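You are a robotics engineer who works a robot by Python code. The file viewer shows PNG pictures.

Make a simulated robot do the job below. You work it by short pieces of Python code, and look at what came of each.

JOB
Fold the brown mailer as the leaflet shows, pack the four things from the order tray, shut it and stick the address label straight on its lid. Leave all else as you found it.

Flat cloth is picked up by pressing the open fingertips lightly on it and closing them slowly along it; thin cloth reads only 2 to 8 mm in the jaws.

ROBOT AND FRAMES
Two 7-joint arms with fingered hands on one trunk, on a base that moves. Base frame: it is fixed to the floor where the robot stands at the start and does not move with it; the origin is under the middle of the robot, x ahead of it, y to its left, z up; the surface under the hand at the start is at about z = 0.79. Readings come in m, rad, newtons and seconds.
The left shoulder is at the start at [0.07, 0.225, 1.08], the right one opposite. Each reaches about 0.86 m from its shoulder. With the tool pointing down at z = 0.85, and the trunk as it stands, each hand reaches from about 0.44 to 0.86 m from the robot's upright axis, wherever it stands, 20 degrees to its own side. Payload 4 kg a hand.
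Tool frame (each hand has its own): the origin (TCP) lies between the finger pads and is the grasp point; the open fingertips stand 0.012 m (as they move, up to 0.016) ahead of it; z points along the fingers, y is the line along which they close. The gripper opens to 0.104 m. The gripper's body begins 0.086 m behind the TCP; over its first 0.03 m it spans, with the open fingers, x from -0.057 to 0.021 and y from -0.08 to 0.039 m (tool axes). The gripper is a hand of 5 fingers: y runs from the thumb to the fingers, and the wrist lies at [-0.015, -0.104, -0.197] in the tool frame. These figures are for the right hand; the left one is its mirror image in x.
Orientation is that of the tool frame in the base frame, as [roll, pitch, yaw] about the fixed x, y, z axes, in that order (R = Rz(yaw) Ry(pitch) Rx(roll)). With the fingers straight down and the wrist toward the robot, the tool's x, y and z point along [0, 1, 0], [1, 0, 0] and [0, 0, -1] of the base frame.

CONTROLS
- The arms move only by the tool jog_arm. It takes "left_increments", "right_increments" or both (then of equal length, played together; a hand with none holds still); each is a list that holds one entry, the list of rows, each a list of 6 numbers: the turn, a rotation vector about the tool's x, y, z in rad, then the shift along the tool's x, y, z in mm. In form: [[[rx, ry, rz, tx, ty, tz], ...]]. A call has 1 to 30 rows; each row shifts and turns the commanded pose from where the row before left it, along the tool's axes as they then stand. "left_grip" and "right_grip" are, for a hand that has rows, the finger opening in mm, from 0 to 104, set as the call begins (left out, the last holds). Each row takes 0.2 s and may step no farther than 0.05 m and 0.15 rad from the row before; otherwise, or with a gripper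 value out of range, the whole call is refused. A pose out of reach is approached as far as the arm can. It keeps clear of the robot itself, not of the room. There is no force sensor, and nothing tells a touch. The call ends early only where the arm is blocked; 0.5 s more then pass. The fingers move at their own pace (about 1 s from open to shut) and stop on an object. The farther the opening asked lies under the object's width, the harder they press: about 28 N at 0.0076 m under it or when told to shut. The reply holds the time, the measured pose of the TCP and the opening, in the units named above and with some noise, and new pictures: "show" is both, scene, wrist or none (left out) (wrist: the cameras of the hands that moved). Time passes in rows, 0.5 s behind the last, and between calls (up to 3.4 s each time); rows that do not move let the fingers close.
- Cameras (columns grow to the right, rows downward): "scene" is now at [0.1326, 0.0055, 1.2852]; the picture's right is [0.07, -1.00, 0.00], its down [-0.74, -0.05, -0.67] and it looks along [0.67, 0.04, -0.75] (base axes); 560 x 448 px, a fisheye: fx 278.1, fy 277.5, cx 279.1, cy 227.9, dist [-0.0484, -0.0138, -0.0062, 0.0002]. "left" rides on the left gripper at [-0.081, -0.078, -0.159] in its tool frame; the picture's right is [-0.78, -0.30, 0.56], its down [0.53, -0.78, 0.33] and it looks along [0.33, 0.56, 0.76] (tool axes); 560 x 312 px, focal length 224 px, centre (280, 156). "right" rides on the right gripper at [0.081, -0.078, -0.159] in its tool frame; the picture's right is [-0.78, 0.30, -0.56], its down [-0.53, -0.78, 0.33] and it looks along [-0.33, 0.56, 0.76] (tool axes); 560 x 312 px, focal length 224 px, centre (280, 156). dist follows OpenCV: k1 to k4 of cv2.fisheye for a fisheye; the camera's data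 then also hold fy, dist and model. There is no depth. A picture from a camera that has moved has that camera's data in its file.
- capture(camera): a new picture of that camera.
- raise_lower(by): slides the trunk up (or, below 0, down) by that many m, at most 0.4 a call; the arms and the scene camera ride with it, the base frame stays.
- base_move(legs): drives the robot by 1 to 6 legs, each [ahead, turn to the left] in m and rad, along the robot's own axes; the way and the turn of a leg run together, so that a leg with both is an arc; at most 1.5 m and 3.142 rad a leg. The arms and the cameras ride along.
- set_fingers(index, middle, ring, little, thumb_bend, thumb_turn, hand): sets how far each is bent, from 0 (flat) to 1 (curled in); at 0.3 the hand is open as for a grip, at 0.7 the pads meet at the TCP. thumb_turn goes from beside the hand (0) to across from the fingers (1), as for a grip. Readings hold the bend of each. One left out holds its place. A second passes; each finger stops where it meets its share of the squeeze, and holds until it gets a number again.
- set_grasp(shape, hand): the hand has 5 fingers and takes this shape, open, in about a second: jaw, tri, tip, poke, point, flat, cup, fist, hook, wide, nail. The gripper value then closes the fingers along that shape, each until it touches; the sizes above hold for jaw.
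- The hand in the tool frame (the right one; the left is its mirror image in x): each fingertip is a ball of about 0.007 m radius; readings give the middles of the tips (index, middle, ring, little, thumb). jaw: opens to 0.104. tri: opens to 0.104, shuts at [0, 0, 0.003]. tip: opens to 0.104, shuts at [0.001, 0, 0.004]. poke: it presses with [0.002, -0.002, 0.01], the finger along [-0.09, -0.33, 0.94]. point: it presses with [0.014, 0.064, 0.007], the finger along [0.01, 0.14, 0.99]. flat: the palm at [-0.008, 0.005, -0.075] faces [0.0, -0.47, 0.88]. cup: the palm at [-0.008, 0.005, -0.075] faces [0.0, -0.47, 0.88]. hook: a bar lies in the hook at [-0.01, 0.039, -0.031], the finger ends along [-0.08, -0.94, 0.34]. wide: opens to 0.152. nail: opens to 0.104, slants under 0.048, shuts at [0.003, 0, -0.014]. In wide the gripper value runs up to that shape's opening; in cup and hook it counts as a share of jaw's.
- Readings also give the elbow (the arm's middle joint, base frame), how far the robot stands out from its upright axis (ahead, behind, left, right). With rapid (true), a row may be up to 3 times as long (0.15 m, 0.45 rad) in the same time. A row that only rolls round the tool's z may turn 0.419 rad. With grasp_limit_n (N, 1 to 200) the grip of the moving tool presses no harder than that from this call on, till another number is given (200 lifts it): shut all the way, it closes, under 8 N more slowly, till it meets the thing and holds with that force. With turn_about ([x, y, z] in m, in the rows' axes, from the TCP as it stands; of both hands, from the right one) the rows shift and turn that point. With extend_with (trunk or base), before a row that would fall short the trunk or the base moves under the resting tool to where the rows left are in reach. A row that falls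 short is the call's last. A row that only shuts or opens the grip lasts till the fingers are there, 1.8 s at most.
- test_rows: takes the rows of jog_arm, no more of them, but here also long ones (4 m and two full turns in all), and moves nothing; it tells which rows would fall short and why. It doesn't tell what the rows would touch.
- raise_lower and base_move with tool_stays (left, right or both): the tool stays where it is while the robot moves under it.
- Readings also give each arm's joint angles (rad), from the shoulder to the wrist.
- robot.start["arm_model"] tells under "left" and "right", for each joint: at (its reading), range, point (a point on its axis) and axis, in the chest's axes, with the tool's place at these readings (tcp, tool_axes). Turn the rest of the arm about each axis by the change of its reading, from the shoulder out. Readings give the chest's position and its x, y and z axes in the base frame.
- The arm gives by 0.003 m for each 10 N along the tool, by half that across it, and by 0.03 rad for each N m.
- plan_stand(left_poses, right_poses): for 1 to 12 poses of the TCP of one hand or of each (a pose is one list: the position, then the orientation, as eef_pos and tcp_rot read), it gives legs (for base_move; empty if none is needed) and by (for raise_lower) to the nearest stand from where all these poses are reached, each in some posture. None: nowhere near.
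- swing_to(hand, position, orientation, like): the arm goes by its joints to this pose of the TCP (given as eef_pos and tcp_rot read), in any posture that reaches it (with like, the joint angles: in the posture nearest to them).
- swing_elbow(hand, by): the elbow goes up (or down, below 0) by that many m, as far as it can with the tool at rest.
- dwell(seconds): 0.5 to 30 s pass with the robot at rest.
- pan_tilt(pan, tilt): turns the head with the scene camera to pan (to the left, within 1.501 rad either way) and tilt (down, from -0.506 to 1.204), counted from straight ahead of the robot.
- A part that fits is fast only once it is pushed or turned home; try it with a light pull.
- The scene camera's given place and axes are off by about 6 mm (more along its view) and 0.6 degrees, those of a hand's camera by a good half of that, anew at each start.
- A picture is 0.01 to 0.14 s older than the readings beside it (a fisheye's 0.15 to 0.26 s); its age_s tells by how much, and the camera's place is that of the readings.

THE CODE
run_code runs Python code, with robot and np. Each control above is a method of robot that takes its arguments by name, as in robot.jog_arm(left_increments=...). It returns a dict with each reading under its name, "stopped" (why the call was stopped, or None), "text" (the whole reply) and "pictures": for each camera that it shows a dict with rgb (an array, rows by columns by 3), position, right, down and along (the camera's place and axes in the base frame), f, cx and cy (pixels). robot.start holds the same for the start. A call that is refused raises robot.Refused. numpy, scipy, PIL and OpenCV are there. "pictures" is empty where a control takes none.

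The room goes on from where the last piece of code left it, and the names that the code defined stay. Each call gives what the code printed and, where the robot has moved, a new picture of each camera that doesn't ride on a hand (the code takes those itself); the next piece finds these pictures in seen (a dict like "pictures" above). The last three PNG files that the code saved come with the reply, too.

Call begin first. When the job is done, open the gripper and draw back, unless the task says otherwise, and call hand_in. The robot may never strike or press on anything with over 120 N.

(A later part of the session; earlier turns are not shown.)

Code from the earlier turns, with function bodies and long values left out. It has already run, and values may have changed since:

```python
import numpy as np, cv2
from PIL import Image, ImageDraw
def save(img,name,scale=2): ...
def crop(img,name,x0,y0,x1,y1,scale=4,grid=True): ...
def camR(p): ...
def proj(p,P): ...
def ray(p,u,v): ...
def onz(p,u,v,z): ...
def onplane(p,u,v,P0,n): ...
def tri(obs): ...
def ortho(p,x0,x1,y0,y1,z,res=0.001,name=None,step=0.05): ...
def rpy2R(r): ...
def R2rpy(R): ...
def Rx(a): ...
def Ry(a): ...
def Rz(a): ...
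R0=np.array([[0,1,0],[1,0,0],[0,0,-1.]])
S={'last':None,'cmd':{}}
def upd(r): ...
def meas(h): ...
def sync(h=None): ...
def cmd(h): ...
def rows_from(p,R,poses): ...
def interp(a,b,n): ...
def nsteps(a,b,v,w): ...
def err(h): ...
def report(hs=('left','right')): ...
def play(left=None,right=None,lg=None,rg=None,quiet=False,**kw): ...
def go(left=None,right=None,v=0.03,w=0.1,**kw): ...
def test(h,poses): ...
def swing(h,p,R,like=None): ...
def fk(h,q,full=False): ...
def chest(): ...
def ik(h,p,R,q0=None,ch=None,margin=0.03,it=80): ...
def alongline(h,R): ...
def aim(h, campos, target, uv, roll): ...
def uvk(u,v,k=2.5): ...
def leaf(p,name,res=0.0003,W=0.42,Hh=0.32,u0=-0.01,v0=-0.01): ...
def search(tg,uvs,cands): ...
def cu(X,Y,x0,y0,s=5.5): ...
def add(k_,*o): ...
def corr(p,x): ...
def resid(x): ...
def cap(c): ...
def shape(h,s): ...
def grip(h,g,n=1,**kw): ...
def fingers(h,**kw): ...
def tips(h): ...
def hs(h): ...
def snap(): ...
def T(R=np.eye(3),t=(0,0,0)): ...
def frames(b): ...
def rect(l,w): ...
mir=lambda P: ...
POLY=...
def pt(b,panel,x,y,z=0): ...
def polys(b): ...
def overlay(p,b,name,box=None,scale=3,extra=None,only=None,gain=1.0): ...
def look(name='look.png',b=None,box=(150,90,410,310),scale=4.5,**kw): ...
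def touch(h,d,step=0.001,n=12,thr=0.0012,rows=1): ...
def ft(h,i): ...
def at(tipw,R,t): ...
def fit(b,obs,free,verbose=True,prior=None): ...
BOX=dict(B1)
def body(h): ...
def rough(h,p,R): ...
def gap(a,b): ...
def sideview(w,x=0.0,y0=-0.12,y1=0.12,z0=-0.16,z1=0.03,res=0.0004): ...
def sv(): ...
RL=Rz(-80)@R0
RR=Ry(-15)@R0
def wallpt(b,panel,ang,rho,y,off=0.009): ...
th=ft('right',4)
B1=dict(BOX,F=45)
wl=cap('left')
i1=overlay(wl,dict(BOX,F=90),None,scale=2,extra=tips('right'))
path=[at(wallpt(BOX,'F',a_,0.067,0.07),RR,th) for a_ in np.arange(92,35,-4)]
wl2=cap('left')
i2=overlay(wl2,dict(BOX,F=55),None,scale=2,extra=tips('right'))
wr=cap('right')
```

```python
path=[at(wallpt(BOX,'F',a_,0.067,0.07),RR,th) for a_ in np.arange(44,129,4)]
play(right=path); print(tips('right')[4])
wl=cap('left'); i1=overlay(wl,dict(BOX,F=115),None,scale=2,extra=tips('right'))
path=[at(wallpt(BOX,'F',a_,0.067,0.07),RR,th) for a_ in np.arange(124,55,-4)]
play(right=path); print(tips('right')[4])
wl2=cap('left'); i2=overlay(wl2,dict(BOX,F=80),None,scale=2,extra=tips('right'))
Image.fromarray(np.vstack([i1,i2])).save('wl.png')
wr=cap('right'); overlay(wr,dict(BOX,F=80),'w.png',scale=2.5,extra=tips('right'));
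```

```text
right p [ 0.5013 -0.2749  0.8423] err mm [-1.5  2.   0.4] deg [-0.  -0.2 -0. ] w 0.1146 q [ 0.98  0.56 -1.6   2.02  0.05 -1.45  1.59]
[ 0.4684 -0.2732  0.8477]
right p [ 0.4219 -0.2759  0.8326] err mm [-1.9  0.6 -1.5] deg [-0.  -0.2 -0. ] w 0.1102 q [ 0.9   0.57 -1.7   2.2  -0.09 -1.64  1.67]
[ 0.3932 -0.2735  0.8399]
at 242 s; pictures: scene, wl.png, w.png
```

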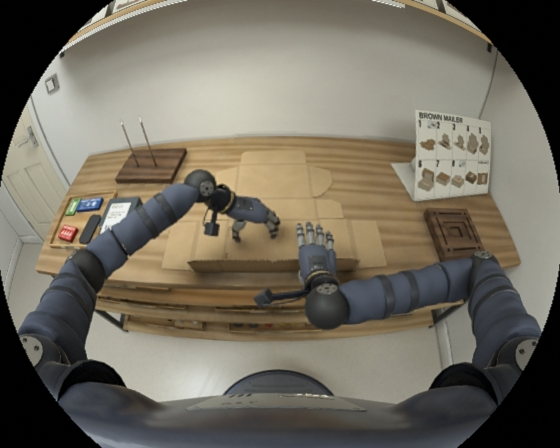

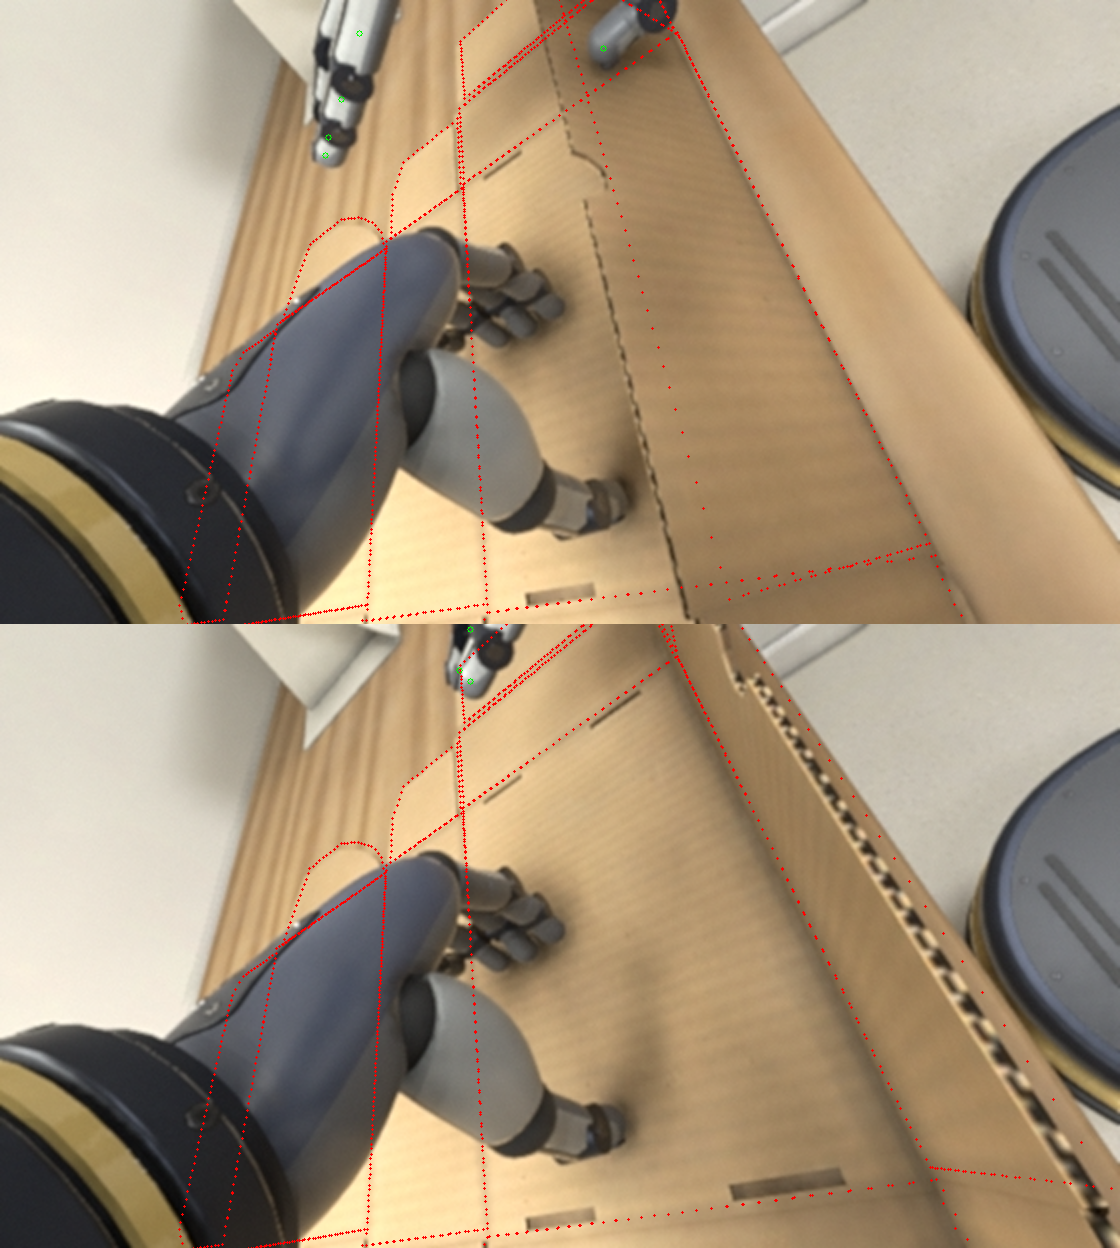

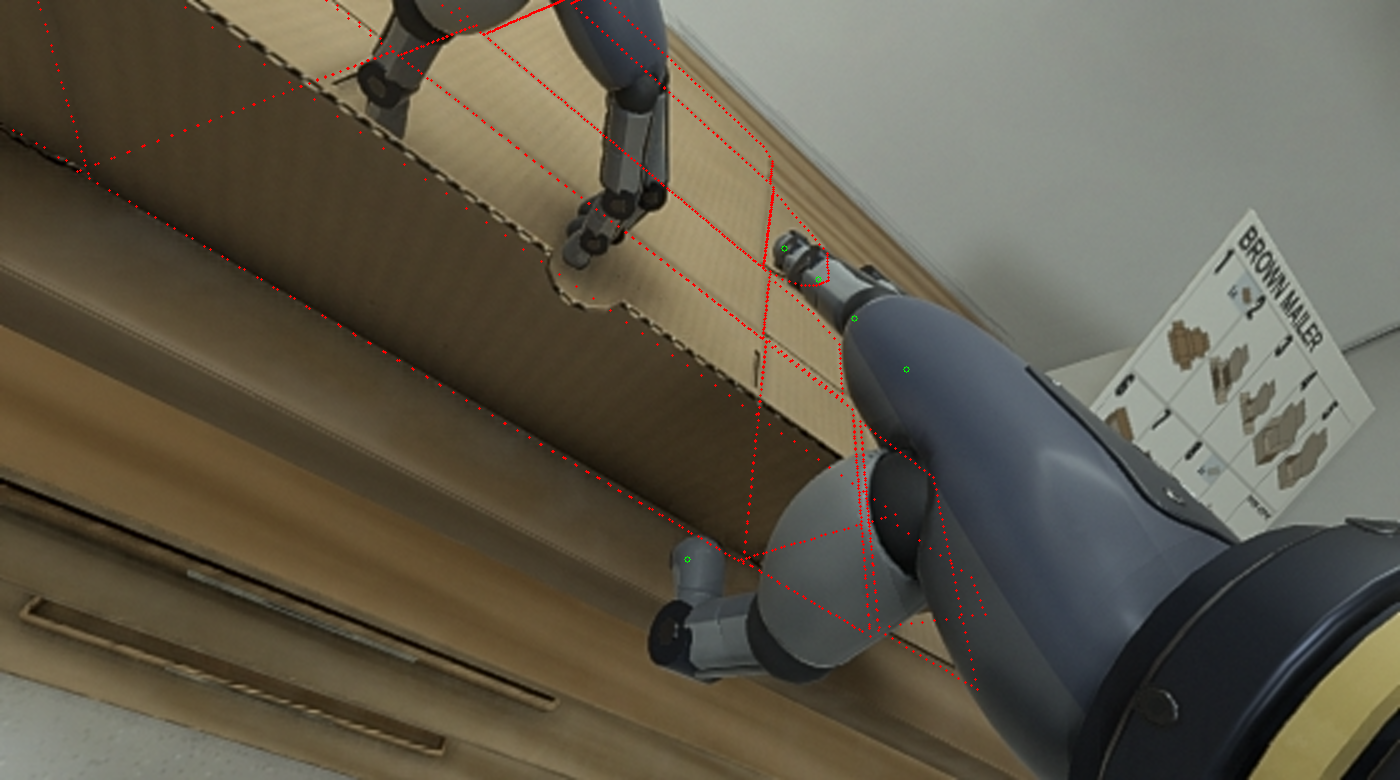

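```python
path=[at(wallpt(BOX,'F',a_,0.067,0.07),RR,th) for a_ in list(np.arange(61,137,5))+[136]]
play(right=path); print(tips('right')[4])
wl=cap('left'); i1=overlay(wl,dict(BOX,F=130),None,scale=2,extra=tips('right'))
path=[at(wallpt(BOX,'F',a_,0.067,0.07),RR,th) for a_ in np.arange(130,65,-5)]
play(right=path); print(tips('right')[4])
wl2=cap('left'); i2=overlay(wl2,dict(BOX,F=89),None,scale=2,extra=tips('right'))
Image.fromarray(np.vstack([i1,i2])).save('wl.png')
wr=cap('right'); overlay(wr,dict(BOX,F=89),'w.png',scale=2.5,extra=tips('right'));
```

```text
right p [ 0.5083 -0.2757  0.8356] err mm [-2.3  1.3 -1. ] deg [ 0. -0.  0.] w 0.1145 q [ 0.98  0.55 -1.6   1.99  0.06 -1.43  1.58]
[ 0.4746 -0.2747  0.8428]
right p [ 0.4357 -0.2765  0.843 ] err mm [-1.6  0.1 -0.4] deg [-0.  -0.2 -0. ] w 0.1104 q [ 0.92  0.57 -1.68  2.19 -0.04 -1.62  1.65]
[ 0.4055 -0.2741  0.8511]
at 249 s; pictures: scene, wl.png, w.png
```

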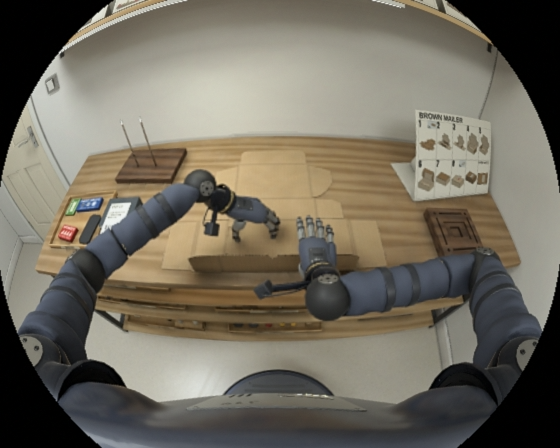

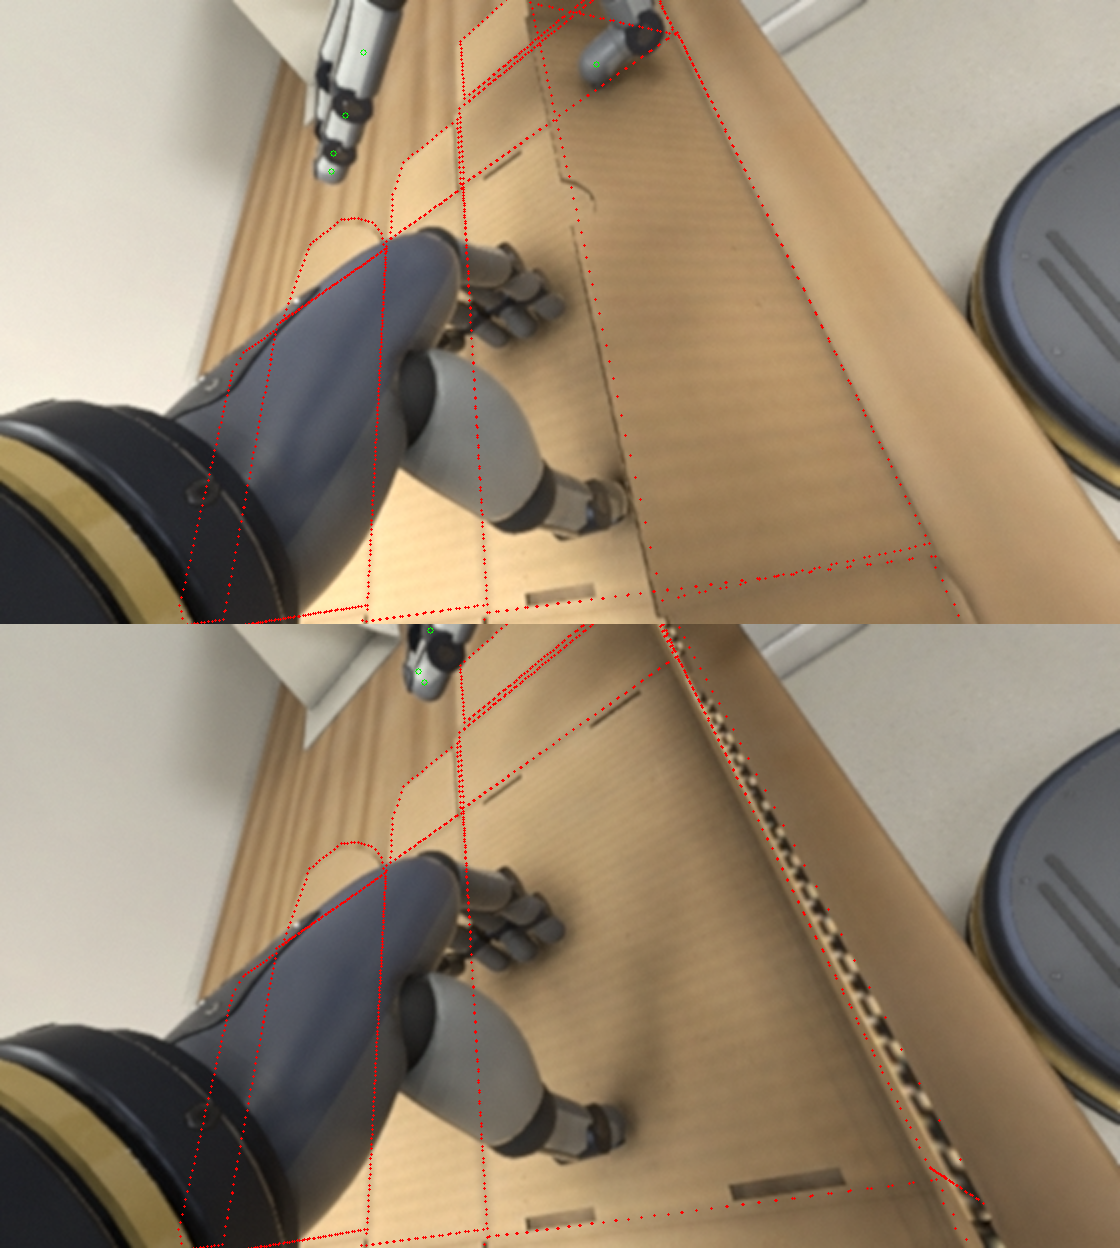

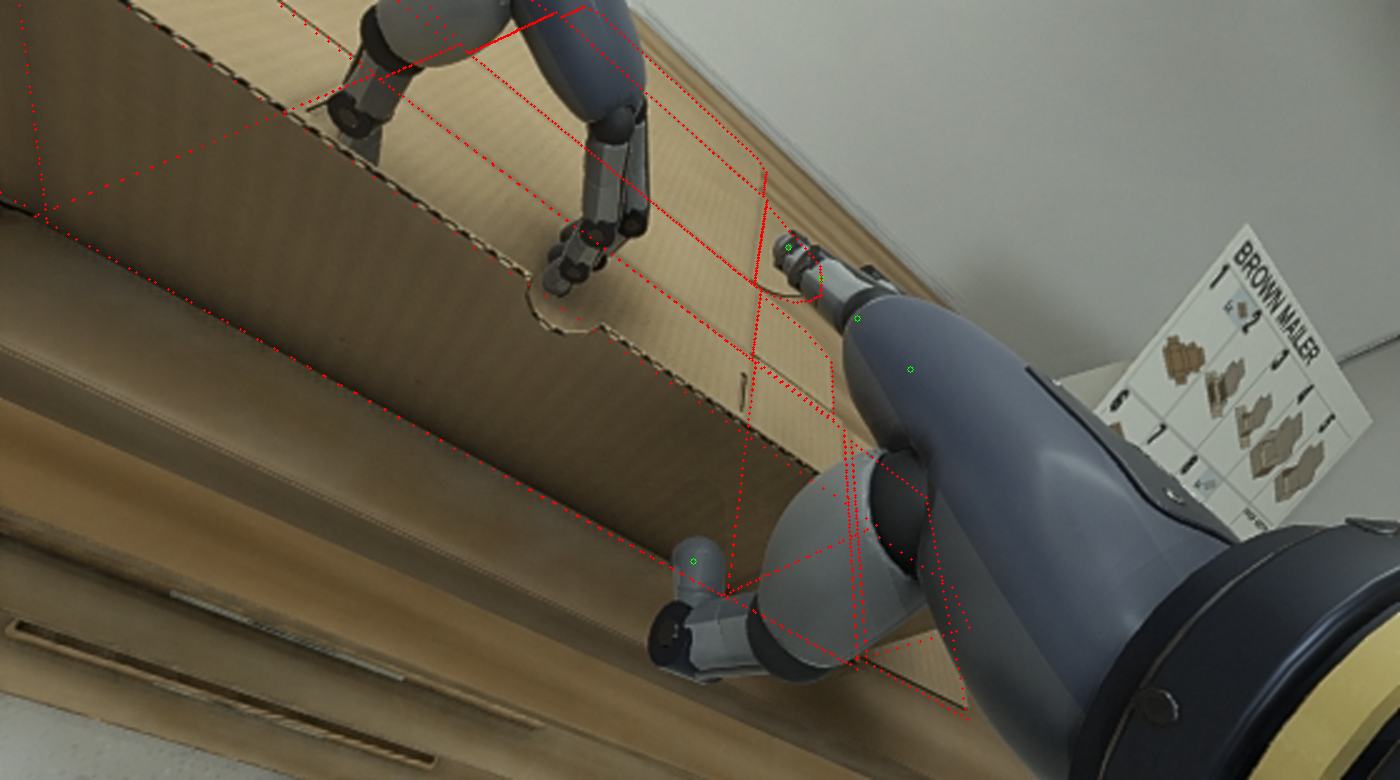

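```python
BOX.update(F=90,y=-0.204)
go(right=(cmd('right')[0]+[-0.01,-0.02,0.09],None),left=([0.54,-0.14,0.93],RL),v=0.02)
go(right=([0.48,-0.50,0.98],R0),left=([0.50,0.0,0.98],Rz(-20)@R0),v=0.03)
lib4 = r'''
MCP=np.array([[0.008,0.028,-0.080],[-0.011,0.028,-0.081],[-0.028,0.024,-0.082],[-0.044,0.014,-0.085]])
FL=np.array([[0.047,0.025,0.018],[0.053,0.028,0.020],[0.050,0.026,0.018],[0.042,0.022,0.017]])
def chain(root,tip,L,out,c=0.8):
    d=tip-root; D=np.linalg.norm(d); u=d/D; n=out-(out@u)*u; n/=np.linalg.norm(n)+1e-9
    aa=np.linspace(0,1.75,60); ex=L[0]+L[1]*np.cos(aa)+L[2]*np.cos(aa*(1+c)); ey=L[1]*np.sin(aa)+L[2]*np.sin(aa*(1+c))
    k=np.argmin(np.abs(np.hypot(ex,ey)-D)); a=aa[k]; ph=np.arctan2(ey[k],ex[k])
    j1=root+L[0]*(np.cos(ph)*u+np.sin(ph)*n); j2=j1+L[1]*(np.cos(ph-a)*u+np.sin(ph-a)*n)
    return [root,j1,j2,tip]
def handmodel(h,t=None):
    m=np.array([1 if h=='right' else -1,1,1]); t=np.array(S['last'][h+'_fingertips'] if t is None else t)*m
    P=[];N=[]
    def add(p,r,n): P.append(list(p)+[r]); N.append(n)
    add((-0.015,-0.104,-0.197),0.046,'wrist'); add((-0.015,-0.076,-0.160),0.036,'flange'); add((-0.015,-0.060,-0.139),0.034,'flange')
    add((0.085,-0.085,-0.168),0.024,'cam'); add((0.055,-0.082,-0.165),0.012,'cam'); add((0.03,-0.08,-0.162),0.012,'cam')
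    for x in (0.004,-0.017,-0.04):
        for s in np.linspace(0,1,6): add((x,-0.052+s*(0.07 if x>-0.03 else 0.058),-0.114+s*0.031),0.015,'palm')
    for i,nm in enumerate(['index','middle','ring','little']):
        d=t[i]-MCP[i]; J=chain(MCP[i],t[i],FL[i],np.array([0,d[2],-d[1]]))
        for k in range(3):
            for s in np.linspace(0,1,5 if k==0 else 3)[:-1]: add(J[k]+(J[k+1]-J[k])*s,0.0095 if k==0 else 0.008,nm)
        add(t[i],0.0075,nm+'tip')
    J=chain(np.array([0.008,-0.028,-0.095]),t[4],np.array([0.05,0.034,0.02]),np.array([0.3,-0.9,0.2]),1.0)
    for k in range(3):
        for s in np.linspace(0,1,5 if k<2 else 3)[:-1]: add(J[k]+(J[k+1]-J[k])*s,0.015 if k==0 else 0.009,'thumb')
    add(t[4],0.008,'thumbtip')
    P=np.array(P); P[:,:3]*=m; return P,N
def place(M,p,R): return np.c_[np.asarray(p)+M[0][:,:3]@R.T,M[0][:,3]],M[1]
def witharm(W,pts):
    P=[];N=[]
    for a,b,r,n in ((pts[3],pts[5],0.042,'forearm'),(pts[1],pts[3],0.05,'upperarm')):
        for s in np.linspace(0,1,9): P.append(list(a+(b-a)*s)+[r]); N.append(n)
    return np.vstack([W[0],P]),W[1]+N
def pdist(F,poly,C):
    L=(C-F[:3,3])@F[:3,:3]; Q=np.array(poly,float); E=np.roll(Q,-1,0)-Q
    d=L[:,None,:2]-Q[None]; tt=np.clip((d*E).sum(2)/(E*E).sum(1),0,1); de=np.linalg.norm(d-tt[...,None]*E,axis=2).min(1)
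    cr=E[None,:,0]*d[...,1]-E[None,:,1]*d[...,0]; ins=(cr>=0).all(1)|(cr<=0).all(1)
    return np.hypot(np.where(ins,0,de),L[:,2])
OBST={'table':((0.404,-1.1,0.755),(1.01,0.66,0.79)),'printer':((0.535,0.195,0.79),(0.655,0.30,0.87)),'puzzle':((0.47,-0.89,0.79),(0.67,-0.66,0.83)),
      'leaflet':((0.68,-1.08,0.79),(0.9,-0.615,1.06)),'board':((0.765,0.13,0.79),(0.97,0.38,0.99)),'shelf':((0.77,-1.1,1.37),(1.01,0.7,1.6))}
def clear(W,b,thr=0.01,other=None,obst=True):
    C,r=W[0][:,:3],W[0][:,3]; N=np.array(W[1]); out=[]
    def rec(k,d):
        for n in set(N[d<thr]): out.append((round(float(d[N==n].min())*1000,1),str(n),k))
    if b is not None:
        f=frames(b)
        for k in POLY: rec(k,pdist(f[k],POLY[k],C)-r-0.001)
    if obst:
        for k,(lo,hi) in OBST.items(): rec(k,np.linalg.norm(np.maximum(np.maximum(np.array(lo)-C,C-np.array(hi)),0),axis=1)-r)
    if other is not None:
        rec('other',(np.linalg.norm(C[:,None]-other[0][None,:,:3],axis=2)-other[0][None,:,3]).min(1)-r-0.01)
    return sorted(out)
def settle(h,n=6):
    for i in range(n):
        t0=np.array(S['last'][h+'_fingertips']); upd(robot.dwell(seconds=0.6))
        if np.abs(np.array(S['last'][h+'_fingertips'])-t0).max()<0.0015: break
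def chestat(x,y,yaw,z): return np.array([x,y,z]),Rz(yaw)
SEEDS=[[1.1,0.8,-1.0,1.8,0.9,-1.2,0.8],[0.8,0.6,-1.0,1.3,1.6,-0.8,-0.5],[0.6,0.4,-0.6,1.5,0,-1.2,1.2],[1.0,0.5,-1.2,1.0,0.3,0.7,1.0],[1.2,1.0,-1.0,1.5,2.0,-1.0,-1.5]]
def ikm(h,p,R,ch=None,q0=None):
    best=None
    for s in ([q0] if q0 is not None else [])+SEEDS:
        o=ik(h,p,R,s,ch,it=50)
        if o[1]<1e-3: return o
        if best is None or o[1]<best[1]: best=o
    return best
def plan(h,poses,b=None,M=None,ch=None,thr=0.008,other=None,q0=None,bs=None):
    M=M or handmodel(h); q=q0 if q0 is not None else S['last'][h+'_joint angles']
    for i,(p,R) in enumerate(poses):
        q,e,pts=ikm(h,p,R,ch,q); W=place(M,p,R)
        if e<1e-3: W=witharm(W,pts)
        print(i,np.round(p,3),'ik',round(e,3),np.round(q,2),clear(W,bs[i] if bs else b,thr,other)[:7])
    return q
def draw(Ws,b,name,views=((0,2),(1,2),(1,0)),c=(0.55,-0.2,0.95),half=0.33,px=460):
    ims=[]
    for (i,j) in views:
        I=Image.new('RGB',(px,px),(255,255,255)); d=ImageDraw.Draw(I); s=px/2/half; sg=-1 if i==1 else 1
        f=lambda P:(px/2+sg*(P[i]-c[i])*s,px/2-(P[j]-c[j])*s)
        for k,(lo,hi) in OBST.items():
            a,e=f(lo),f(hi); d.rectangle([min(a[0],e[0]),min(a[1],e[1]),max(a[0],e[0]),max(a[1],e[1])],outline=(170,170,170))
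        for W,col in zip(Ws,[(0,0,255),(0,140,0),(200,0,200),(0,170,170)]):
            for P in W[0]:
                u,v=f(P); r=P[3]*s; d.ellipse([u-r,v-r,u+r,v+r],outline=col)
        for k,P in polys(b).items(): d.line([f(x) for x in list(P)+[P[0]]],fill=(220,60,0))
        ims.append(np.array(I))
    im=np.hstack(ims)
    if name: Image.fromarray(im).save(name)
    return im
'''
open('lib4.py','w').write(lib4); exec(lib4)
shape('right','flat'); fingers('right',index=0,middle=0.05,ring=0.03,little=0); settle('right'); hs('right')
MFLAT_R=handmodel('right'); TFLAT=np.array(S['last']['right_fingertips'])
s=cap('scene'); im=overlay(s,BOX,None,(200,90,520,310),4)
W=place(MFLAT_R,*meas('right'))
for P in W[0]:
    u,v=(proj(s,P[:3])[0]-[199.5,89.5])*4; cv2.circle(im,(int(u),int(v)),int(4*278*P[3]/np.linalg.norm(P[:3]-s['position'])),(0,255,0),1)
Image.fromarray(im).save('look.png')
```

```text
left p [ 0.5387 -0.1409  0.9297] err mm [-1.3 -0.9 -0.3] deg [-0.  -0.1  0. ] w 0.0786 q [ 1.03  0.6  -1.02  1.62  1.46 -1.23 -0.56]
right p [ 0.4239 -0.2966  0.9335] err mm [-3.4  0.   0.1] deg [-0. -0. -0.] w 0.1104 q [ 1.03  0.64 -1.53  2.42  0.15 -1.78  1.57]
left p [ 0.4993 -0.0005  0.9811] err mm [-0.7 -0.5  1.1] deg [-0.2 -0.3 -0.2] w 0.0786 q [ 0.92  1.05 -0.89  2.17  0.98 -1.29  0.65]
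right p [ 0.4782 -0.4994  0.9788] err mm [-1.8  0.6 -1.2] deg [ 0.2 -0.2 -0.2] w 0.1104 q [ 1.22  1.29 -1.28  2.24  0.93 -1.21  1.02]
fingers 0.0406 [0.0, 0.05, 0.03, 0.01, 0.7, 0.0] 
   [[0.0117, 0.0981, -0.0278], [-0.0113, 0.1001, -0.0125], [-0.0319, 0.0947, -0.021], [-0.0551, 0.0747, -0.0368], [0.0422, 0.057, -0.0483]]
at 256 s; pictures: scene, look.png
```

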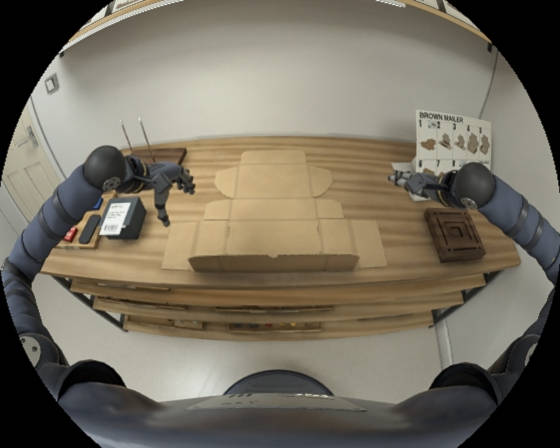

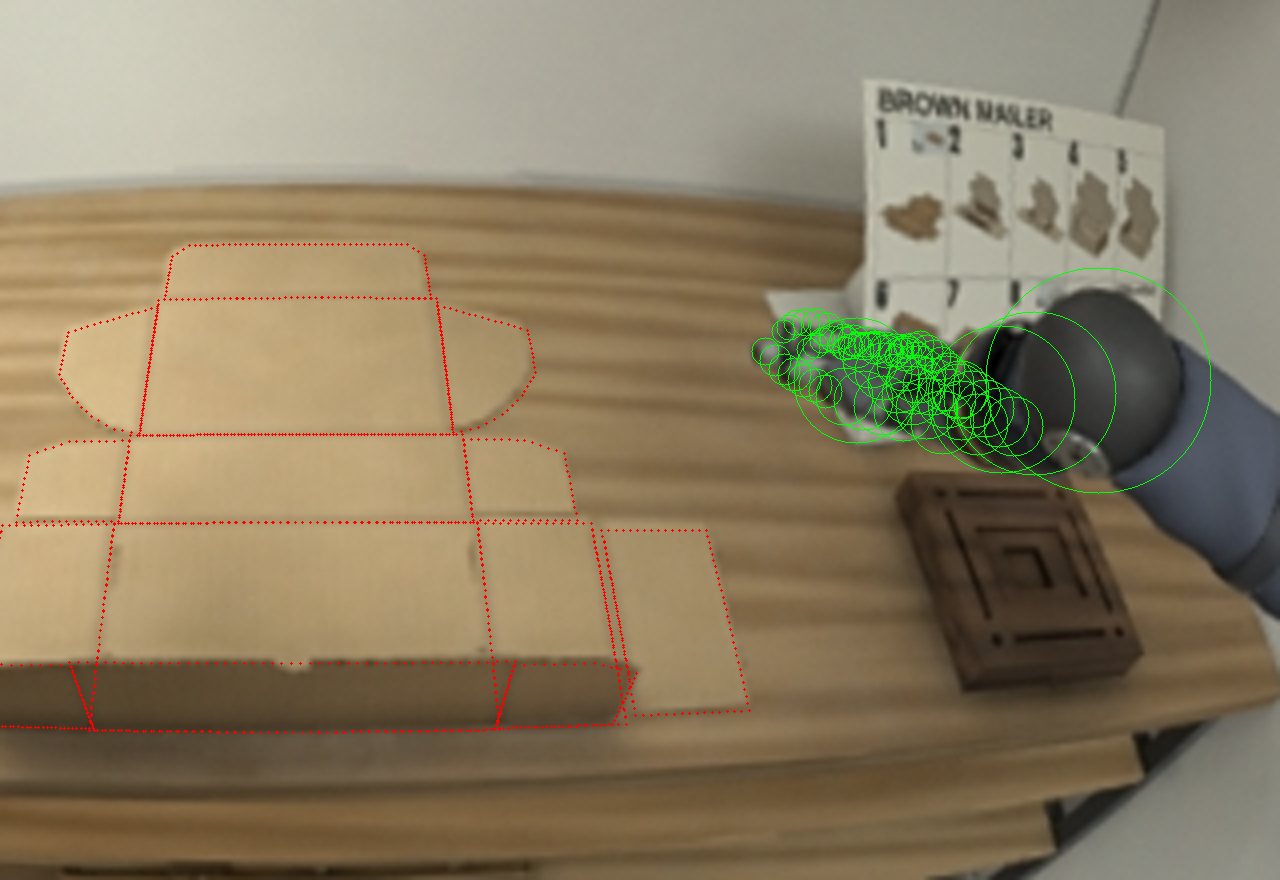

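```python
shape('left','jaw'); grip('left',40); settle('left'); MJ40_L=handmodel('left')
def tilted(b,ang):
    c=dict(b,pitch=ang); t0=pt(b,'tuck',0.076,0); t1=pt(c,'tuck',0.076,0); f0=pt(b,'F',0,0); f1=pt(c,'F',0,0)
    c['z']+=t0[2]-t1[2]; c['x']+=f0[0]-f1[0]; return c
BT=dict(BOX,x=0.492,y=-0.19,yaw=0)
BLift=tilted(BT,12); print(pt(BLift,'F',0,0),pt(BLift,'Bk',0.07,0))
def flatR(yaw,slope,roll=0): return Rz(yaw)@Ry(slope)@Rx(roll)@Ry(-28)@R0
ti=TFLAT[0]
for ch in [chestat(0.0,-0.21,0,1.2),chestat(0.03,-0.21,12,1.17)]:
    print('chest',ch[0])
    gp=pt(BOX,'F',0.055,-0.035); gq=pt(BLift,'F',0.055,-0.035)
    plan('left',[(gp,R0),(gq,Ry(12)@R0)],bs=[BOX,BLift],M=MJ40_L,ch=ch)
    RF=flatR(90,8)
    ps=[at([0.642,y_,0.809],RF,ti) for y_ in (-0.41,-0.35,-0.295)]
    plan('right',ps,b=BLift,M=MFLAT_R,ch=ch,thr=0.012)
draw([place(MFLAT_R,*ps[-1]),place(MJ40_L,gq,Ry(12)@R0)],BLift,'d.png',c=(0.6,-0.3,0.95));
```

```text
[ 0.41   -0.19    0.8917] [ 0.6389 -0.19    0.8431]
chest [ 0.   -0.21  1.2 ]
0 [ 0.44  -0.169  0.846] ik 0.0 [ 0.73  0.46 -1.25  2.11  0.23 -1.69  1.31] []
1 [ 0.421 -0.155  0.946] ik 0.0 [ 0.92  0.43 -1.04  2.18  0.69 -1.98  1.29] []
0 [ 0.654 -0.493  0.749] ik 0.059 [ 1.07  0.36 -0.93  0.11  2.01 -1.51 -2.09] [(-34.7, 'wrist', 'leaflet'), (-24.7, 'flange', 'leaflet'), (-2.2, 'middletip', 'table'), (3.6, 'middle', 'table'), (3.9, 'ringtip', 'table'), (8.1, 'ring', 'table'), (11.5, 'indextip', 'table')]
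1 [ 0.654 -0.433  0.749] ik 0.045 [ 1.07  0.28 -0.96  0.11  2.03 -1.45 -2.05] [(-25.4, 'wrist', 'leaflet'), (-2.2, 'middletip', 'table'), (3.6, 'middle', 'table'), (3.9, 'ringtip', 'table'), (4.9, 'little', 'dR'), (5.6, 'index', 'eBR'), (8.1, 'ring', 'table')]
2 [ 0.654 -0.378  0.749] ik 0.036 [ 1.    0.31 -0.98  0.37  2.03 -1.35 -1.88] [(-9.0, 'little', 'dR'), (-4.7, 'ring', 'dR'), (-2.2, 'middletip', 'table'), (-2.0, 'index', 'eBR'), (0.0, 'palm', 'eBR'), (2.0, 'middle', 'dR'), (3.6, 'middle', 'table')]
chest [ 0.03 -0.21  1.17]
0 [ 0.44  -0.169  0.846] ik 0.0 [ 0.82  0.25 -1.33  2.08  0.28 -1.75  1.25] []
1 [ 0.421 -0.155  0.946] ik 0.0 [ 1.09  0.22 -1.17  2.11  0.8  -1.97  1.31] []
0 [ 0.654 -0.493  0.749] ik 0.0 [ 0.98  0.73 -1.24  0.34  2.45 -1.52 -2.06] [(-34.7, 'wrist', 'leaflet'), (-30.7, 'forearm', 'leaflet'), (-24.7, 'flange', 'leaflet'), (-2.2, 'middletip', 'table'), (3.6, 'middle', 'table'), (3.9, 'ringtip', 'table'), (8.1, 'ring', 'table')]
1 [ 0.654 -0.433  0.749] ik 0.0 [ 0.93  0.8  -1.24  0.67  2.45 -1.31 -1.91] [(-25.4, 'wrist', 'leaflet'), (-21.9, 'forearm', 'leaflet'), (-2.2, 'middletip', 'table'), (3.6, 'middle', 'table'), (3.9, 'ringtip', 'table'), (4.9, 'little', 'dR'), (5.6, 'index', 'eBR')]
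2 [ 0.654 -0.378  0.749] ik 0.0 [ 0.93  0.78 -1.25  0.82  2.43 -1.17 -1.82] [(-9.0, 'little', 'dR'), (-4.7, 'ring', 'dR'), (-2.2, 'middletip', 'table'), (-2.0, 'index', 'eBR'), (0.0, 'palm', 'eBR'), (2.0, 'middle', 'dR'), (3.6, 'middle', 'table')]
at 260 s; pictures: scene, d.png
```

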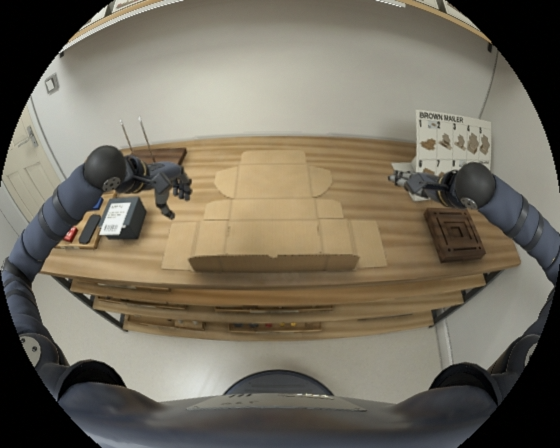

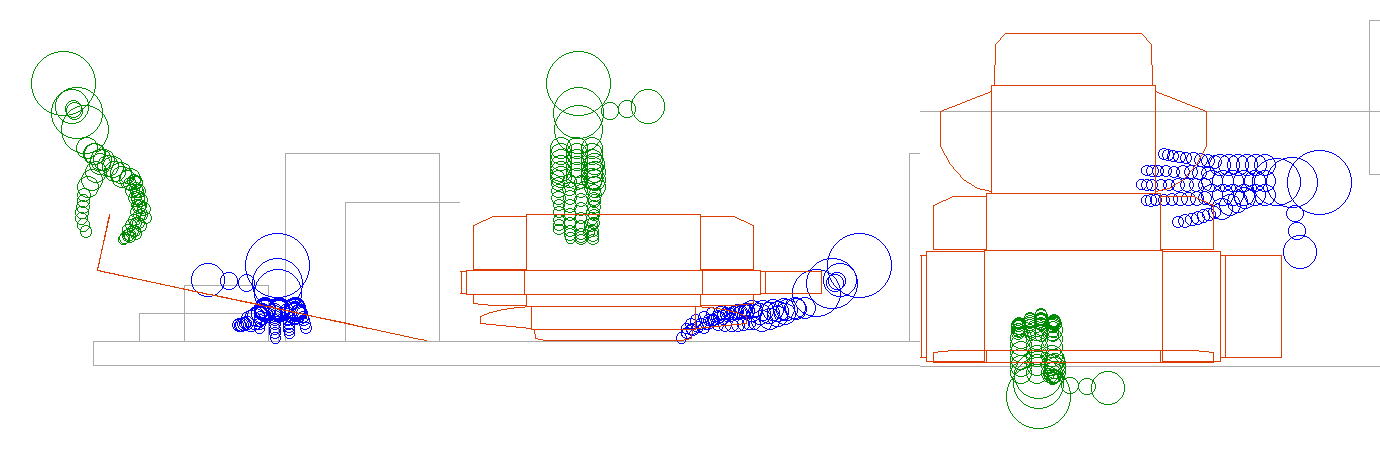

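```python
del OBST['leaflet']
for i,(x_,z0,z1) in enumerate([(0.68,0.79,0.83),(0.70,0.83,0.87),(0.72,0.87,0.92),(0.745,0.92,0.98),(0.775,0.98,1.06)]): OBST['leaflet%d'%i]=((x_,-1.08,z0),(0.9,-0.615,z1))
def book(b,ang):
    c=dict(b,pitch=ang,Bk=ang); d=pt(b,'Bk',0,0)-pt(c,'Bk',0,0); c['x']+=d[0]; c['y']+=d[1]; c['z']+=d[2]; return c
shape('right','flat'); fingers('right',index=0.1,middle=0.05,ring=0.1); settle('right'); hs('right')
TH=np.array(S['last']['right_fingertips']); MH_R=handmodel('right')
RH=Rz(85)@Ry(3)@R0
hold=at(pt(BOX,'Bk',0.033,-0.06,0.008),RH,TH[0])
angs=[0,20,40,55]
def pinchpose(a,lag=0.75,y=-0.045):
    b=book(BOX,a); return (pt(b,'F',0.06,y),Ry(a*lag)@R0)
for ch in [chestat(0.05,-0.21,8,1.22),chestat(0.08,-0.21,0,1.22)]:
    print('chest',ch[0])
    plan('right',[hold]*2,bs=[book(BOX,a_) for a_ in (0,55)],M=MH_R,ch=ch,thr=0.015)
    plan('left',[pinchpose(a_) for a_ in angs],bs=[book(BOX,a_) for a_ in angs],M=MJ40_L,ch=ch,other=place(MH_R,*hold))
draw([place(MH_R,*hold),place(MJ40_L,*pinchpose(55))],book(BOX,55),'d.png',c=(0.6,-0.3,1.0));
```

```text
fingers 0.0393 [0.1, 0.05, 0.1, 0.01, 0.7, 0.0] 
   [[0.0099, 0.0861, -0.0134], [-0.0113, 0.0995, -0.013], [-0.0303, 0.0868, -0.0131], [-0.0551, 0.0747, -0.0368], [0.0407, 0.0572, -0.0478]]
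chest [ 0.05 -0.21  1.22]
0 [ 0.639 -0.352  0.791] ik 0.0 [ 1.07  0.76 -1.46  1.23  1.87 -0.9  -1.13] [(-1.6, 'middletip', 'Bk'), (-0.8, 'ringtip', 'Bk'), (-0.5, 'indextip', 'Bk'), (0.9, 'middletip', 'table'), (1.7, 'ringtip', 'table'), (2.0, 'indextip', 'table'), (4.8, 'ringtip', 'lid')]
1 [ 0.639 -0.352  0.791] ik 0.0 [ 1.07  0.76 -1.46  1.23  1.87 -0.9  -1.13] [(-7.9, 'cam', 'eFR'), (-1.6, 'middletip', 'Bk'), (-0.8, 'ringtip', 'Bk'), (-0.5, 'indextip', 'Bk'), (0.9, 'middletip', 'table'), (1.7, 'ringtip', 'table'), (2.0, 'indextip', 'table')]
0 [ 0.44  -0.159  0.851] ik 0.0 [ 0.68  0.38 -1.35  2.13  0.14 -1.69  1.28] []
1 [ 0.471 -0.159  0.904] ik 0.0 [ 0.83  0.27 -1.13  1.98  0.57 -1.84  1.14] []
2 [ 0.517 -0.159  0.943] ik 0.0 [ 0.99  0.14 -0.99  1.62  0.84 -1.93  0.98] []
3 [ 0.559 -0.159  0.96 ] ik 0.0 [ 1.13  0.02 -0.95  1.2   0.96 -1.95  0.8 ] []
chest [ 0.08 -0.21  1.22]
0 [ 0.639 -0.352  0.791] ik 0.0 [ 1.1   0.62 -1.5   1.23  1.82 -0.91 -1.1 ] [(-1.6, 'middletip', 'Bk'), (-0.8, 'ringtip', 'Bk'), (-0.5, 'indextip', 'Bk'), (0.9, 'middletip', 'table'), (1.7, 'ringtip', 'table'), (2.0, 'indextip', 'table'), (4.8, 'ringtip', 'lid')]
1 [ 0.639 -0.352  0.791] ik 0.0 [ 1.1   0.62 -1.5   1.23  1.82 -0.91 -1.1 ] [(-7.9, 'cam', 'eFR'), (-1.6, 'middletip', 'Bk'), (-0.8, 'ringtip', 'Bk'), (-0.5, 'indextip', 'Bk'), (0.9, 'middletip', 'table'), (1.7, 'ringtip', 'table'), (2.0, 'indextip', 'table')]
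0 [ 0.44  -0.159  0.851] ik 0.0 [ 0.59  0.51 -1.35  2.3   0.06 -1.79  1.39] []
1 [ 0.471 -0.159  0.904] ik 0.0 [ 0.73  0.43 -1.07  2.19  0.55 -1.93  1.26] []
2 [ 0.517 -0.159  0.943] ik 0.0 [ 0.93  0.36 -0.97  1.87  0.92 -1.97  1.16] []
3 [ 0.559 -0.159  0.96 ] ik 0.0 [ 1.07  0.29 -0.98  1.53  1.1  -1.98  1.02] []
at 262 s; pictures: scene, d.png
```

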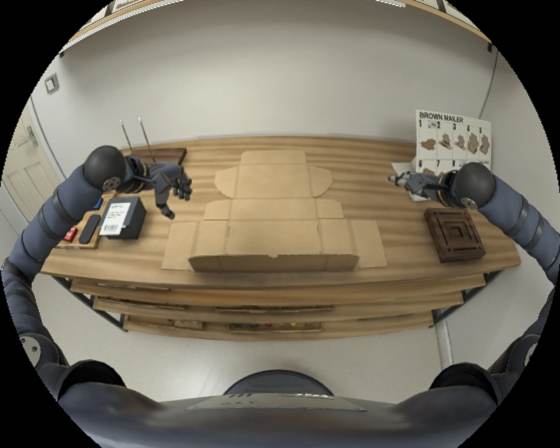

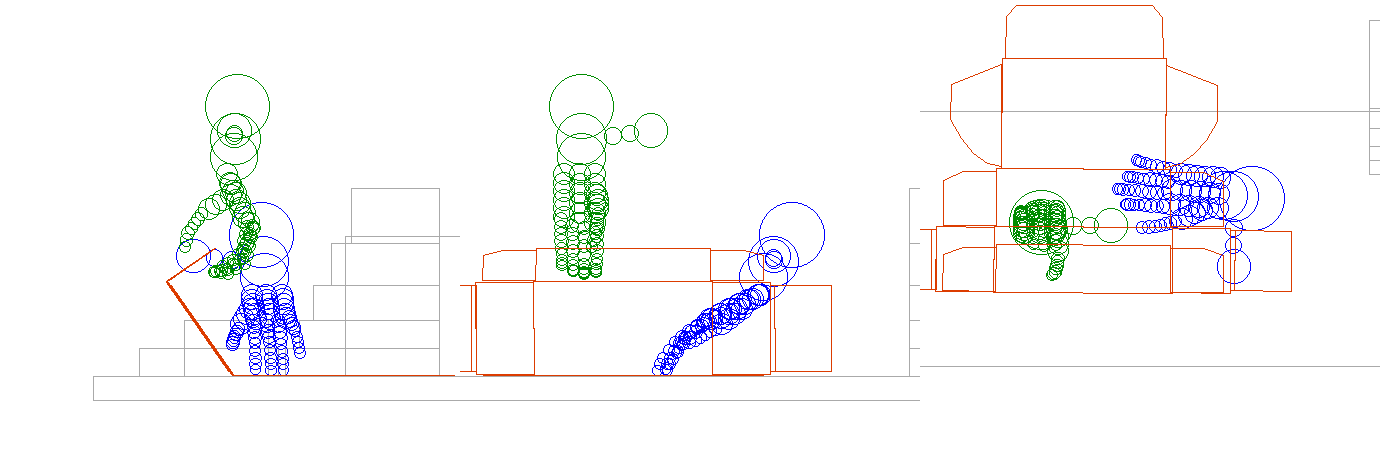

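```python
def basemove(legs):
    r=upd(robot.base_move(legs=legs)); print('base',r['stopped'],r['robot x, y, heading'],r['chest position']); sync(); return r
def trunk(z):
    r=upd(robot.raise_lower(by=float(z-chest()[0][2]))); sync(); print('trunk',r['stopped'],r['chest position'])
basemove([[0.047,0],[0,0.15]]); trunk(1.22)
upd(robot.pan_tilt(pan=-0.14,tilt=1.0))
hold=at(pt(BOX,'Bk',0.035,-0.09,0.008),RH,TH[0])
angs=np.arange(0,56,5)
def pinchpose(a,lag=0.85,y=-0.045):
    b=book(BOX,a); return (pt(b,'F',0.06,y),Ry(a*lag)@R0)
p0=pinchpose(0)
print(test('left',[(p0[0]+[0,0,0.08],R0)]+[pinchpose(a_) for a_ in angs]))
print(test('right',[(hold[0]+[0,0,0.06],RH),hold]))
go(left=(p0[0]+[0,0,0.09],R0),right=(hold[0]+[0,-0.02,0.08],RH),v=0.03)
go(left=(p0[0]+[0,0,0.0],R0),right=(hold[0]+[0,0,0.012],RH),v=0.015)
wl=cap('left'); wr=cap('right')
Image.fromarray(np.vstack([overlay(wl,BOX,None,scale=2,extra=tips('left')),overlay(wr,BOX,None,scale=2,extra=tips('right'))])).save('w.png')
```

```text
base None [0.047, -0.2101, 0.141] [0.0472, -0.2129, 1.2039]
trunk None [0.047, -0.2121, 1.2183]
every row is in reach
left fingertips at the last pose, as now bent (base frame): [[0.574, -0.166, 0.94], [0.574, -0.149, 0.94], [0.577, -0.133, 0.941], [0.588, -0.117, 0.948], [0.537, -0.16, 0.98]]
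every row is in reach
right fingertips at the last pose, as now bent (base frame): [[0.638, -0.296, 0.8], [0.66, -0.284, 0.799], [0.679, -0.298, 0.801], [0.702, -0.311, 0.825], [0.605, -0.32, 0.836]]
left p [ 0.4393 -0.1564  0.9418] err mm [-0.9  2.2  0.3] deg [ 0.3 -0.  -0.2] w 0.0408 q [ 0.89  0.33 -1.27  2.26  0.38 -1.91  1.31]
right p [ 0.643  -0.4025  0.8715] err mm [ 2.2 -0.7  0.9] deg [ 0.2 -0.  -0.1] w 0.0393 q [ 1.12  0.91 -1.31  1.34  1.86 -1.09 -1.1 ]
left p [ 0.4379 -0.1574  0.8532] err mm [-2.3  1.2  1.7] deg [ 0.3 -0.  -0.2] w 0.0408 q [ 0.75  0.39 -1.41  2.14  0.18 -1.68  1.34]
right p [ 0.6398 -0.3827  0.8046] err mm [-1.  -0.9  2. ] deg [ 0.2 -0.  -0.1] w 0.0393 q [ 1.01  0.81 -1.31  1.23  1.83 -0.99 -1.17]
at 272 s; pictures: scene, w.png
```

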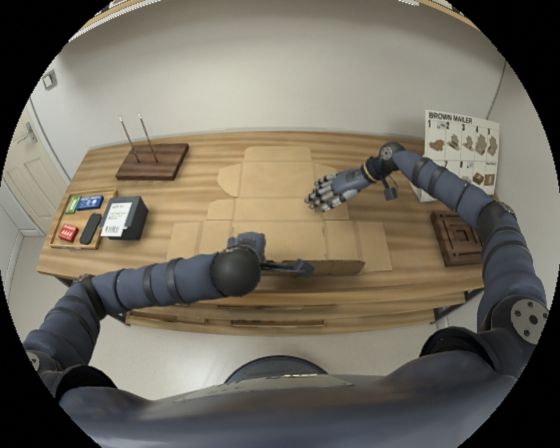

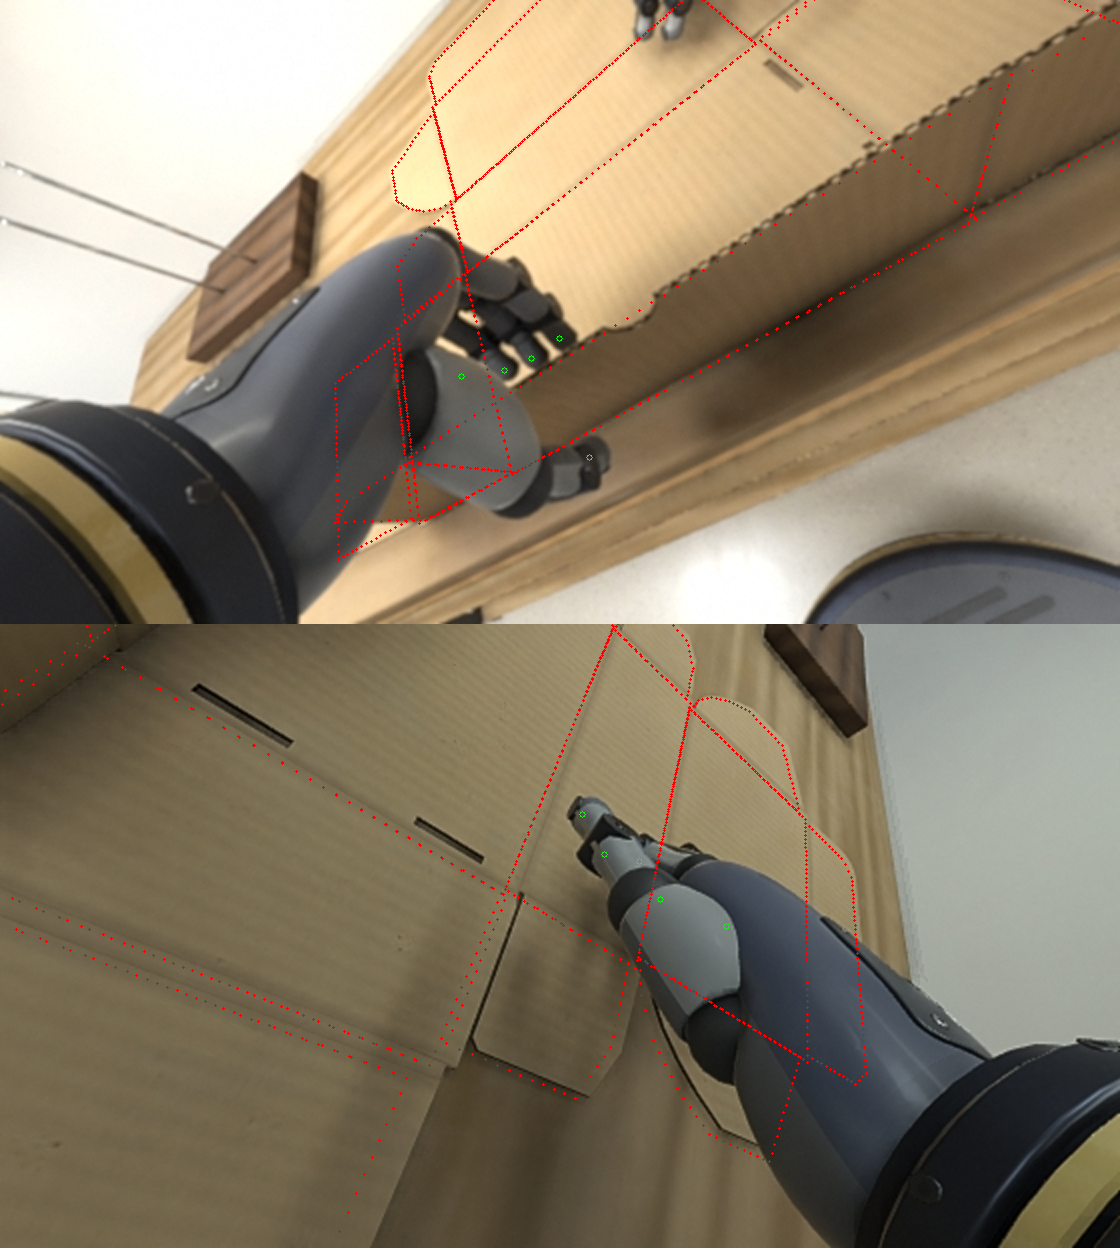

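```python
BOX.update(x=0.524,yaw=0.3)
go(right=(hold[0]+[0.003,0,-0.006],RH),v=0.003); print(tips('right')[:3])
go(left=pinchpose(0),v=0.005)
grip('left',0,n=2,grasp_limit_n=12); settle('left'); hs('left'); report(['left'])
play(left=[pinchpose(a_) for a_ in np.arange(1.5,25.6,1.5)]); report(['right'])
B1=book(BOX,25.5)
wl=cap('left'); wr=cap('right')
Image.fromarray(np.vstack([overlay(wl,B1,None,scale=2,extra=tips('left')),overlay(wr,B1,None,scale=2,extra=tips('right'))])).save('w.png')
s=look(b=B1,box=(150,110,410,330))
```

```text
right p [ 0.6447 -0.3822  0.7884] err mm [ 0.9 -0.4  3.8] deg [ 0.7 -0.3 -0.1] w 0.0395 q [ 1.    0.78 -1.34  1.17  1.87 -0.96 -1.23]
[[ 0.6425 -0.2951  0.7983]
 [ 0.6638 -0.2837  0.7983]
 [ 0.6826 -0.298   0.7982]]
left p [ 0.4397 -0.1581  0.8537] err mm [-2.1  1.3  2.2] deg [ 0.3 -0.  -0.2] w 0.0408 q [ 0.76  0.39 -1.41  2.13  0.19 -1.68  1.34]
jaw 0.0003 [0.71, 0.71, 0.71, 0.72, 0.67, 1.0] 
   [[-0.0061, 0.0031, 0.0035], [0.0099, 0.0032, 0.0029], [0.0284, 0.0019, 0.0003], [0.0422, 0.0022, -0.0122], [0.0007, -0.0099, 0.0013]]
left p [ 0.4398 -0.1581  0.8537] err mm [-2.   1.3  2.2] deg [ 0.3 -0.  -0.3] w 0.0003 q [ 0.76  0.39 -1.41  2.13  0.19 -1.68  1.34]
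left p [ 0.4816 -0.1594  0.9176] err mm [-2.  -0.2  1.3] deg [-0.1 -0.2 -0.3] w 0.0001 q [ 0.96  0.26 -1.15  1.86  0.78 -1.82  1.15]
right p [ 0.6455 -0.381   0.7913] err mm [1.7 0.8 6.7] deg [ 1.4 -0.6 -0.2] w 0.0389 q [ 1.    0.78 -1.34  1.17  1.88 -0.96 -1.23]
at 282 s; pictures: scene, w.png, look.png
```

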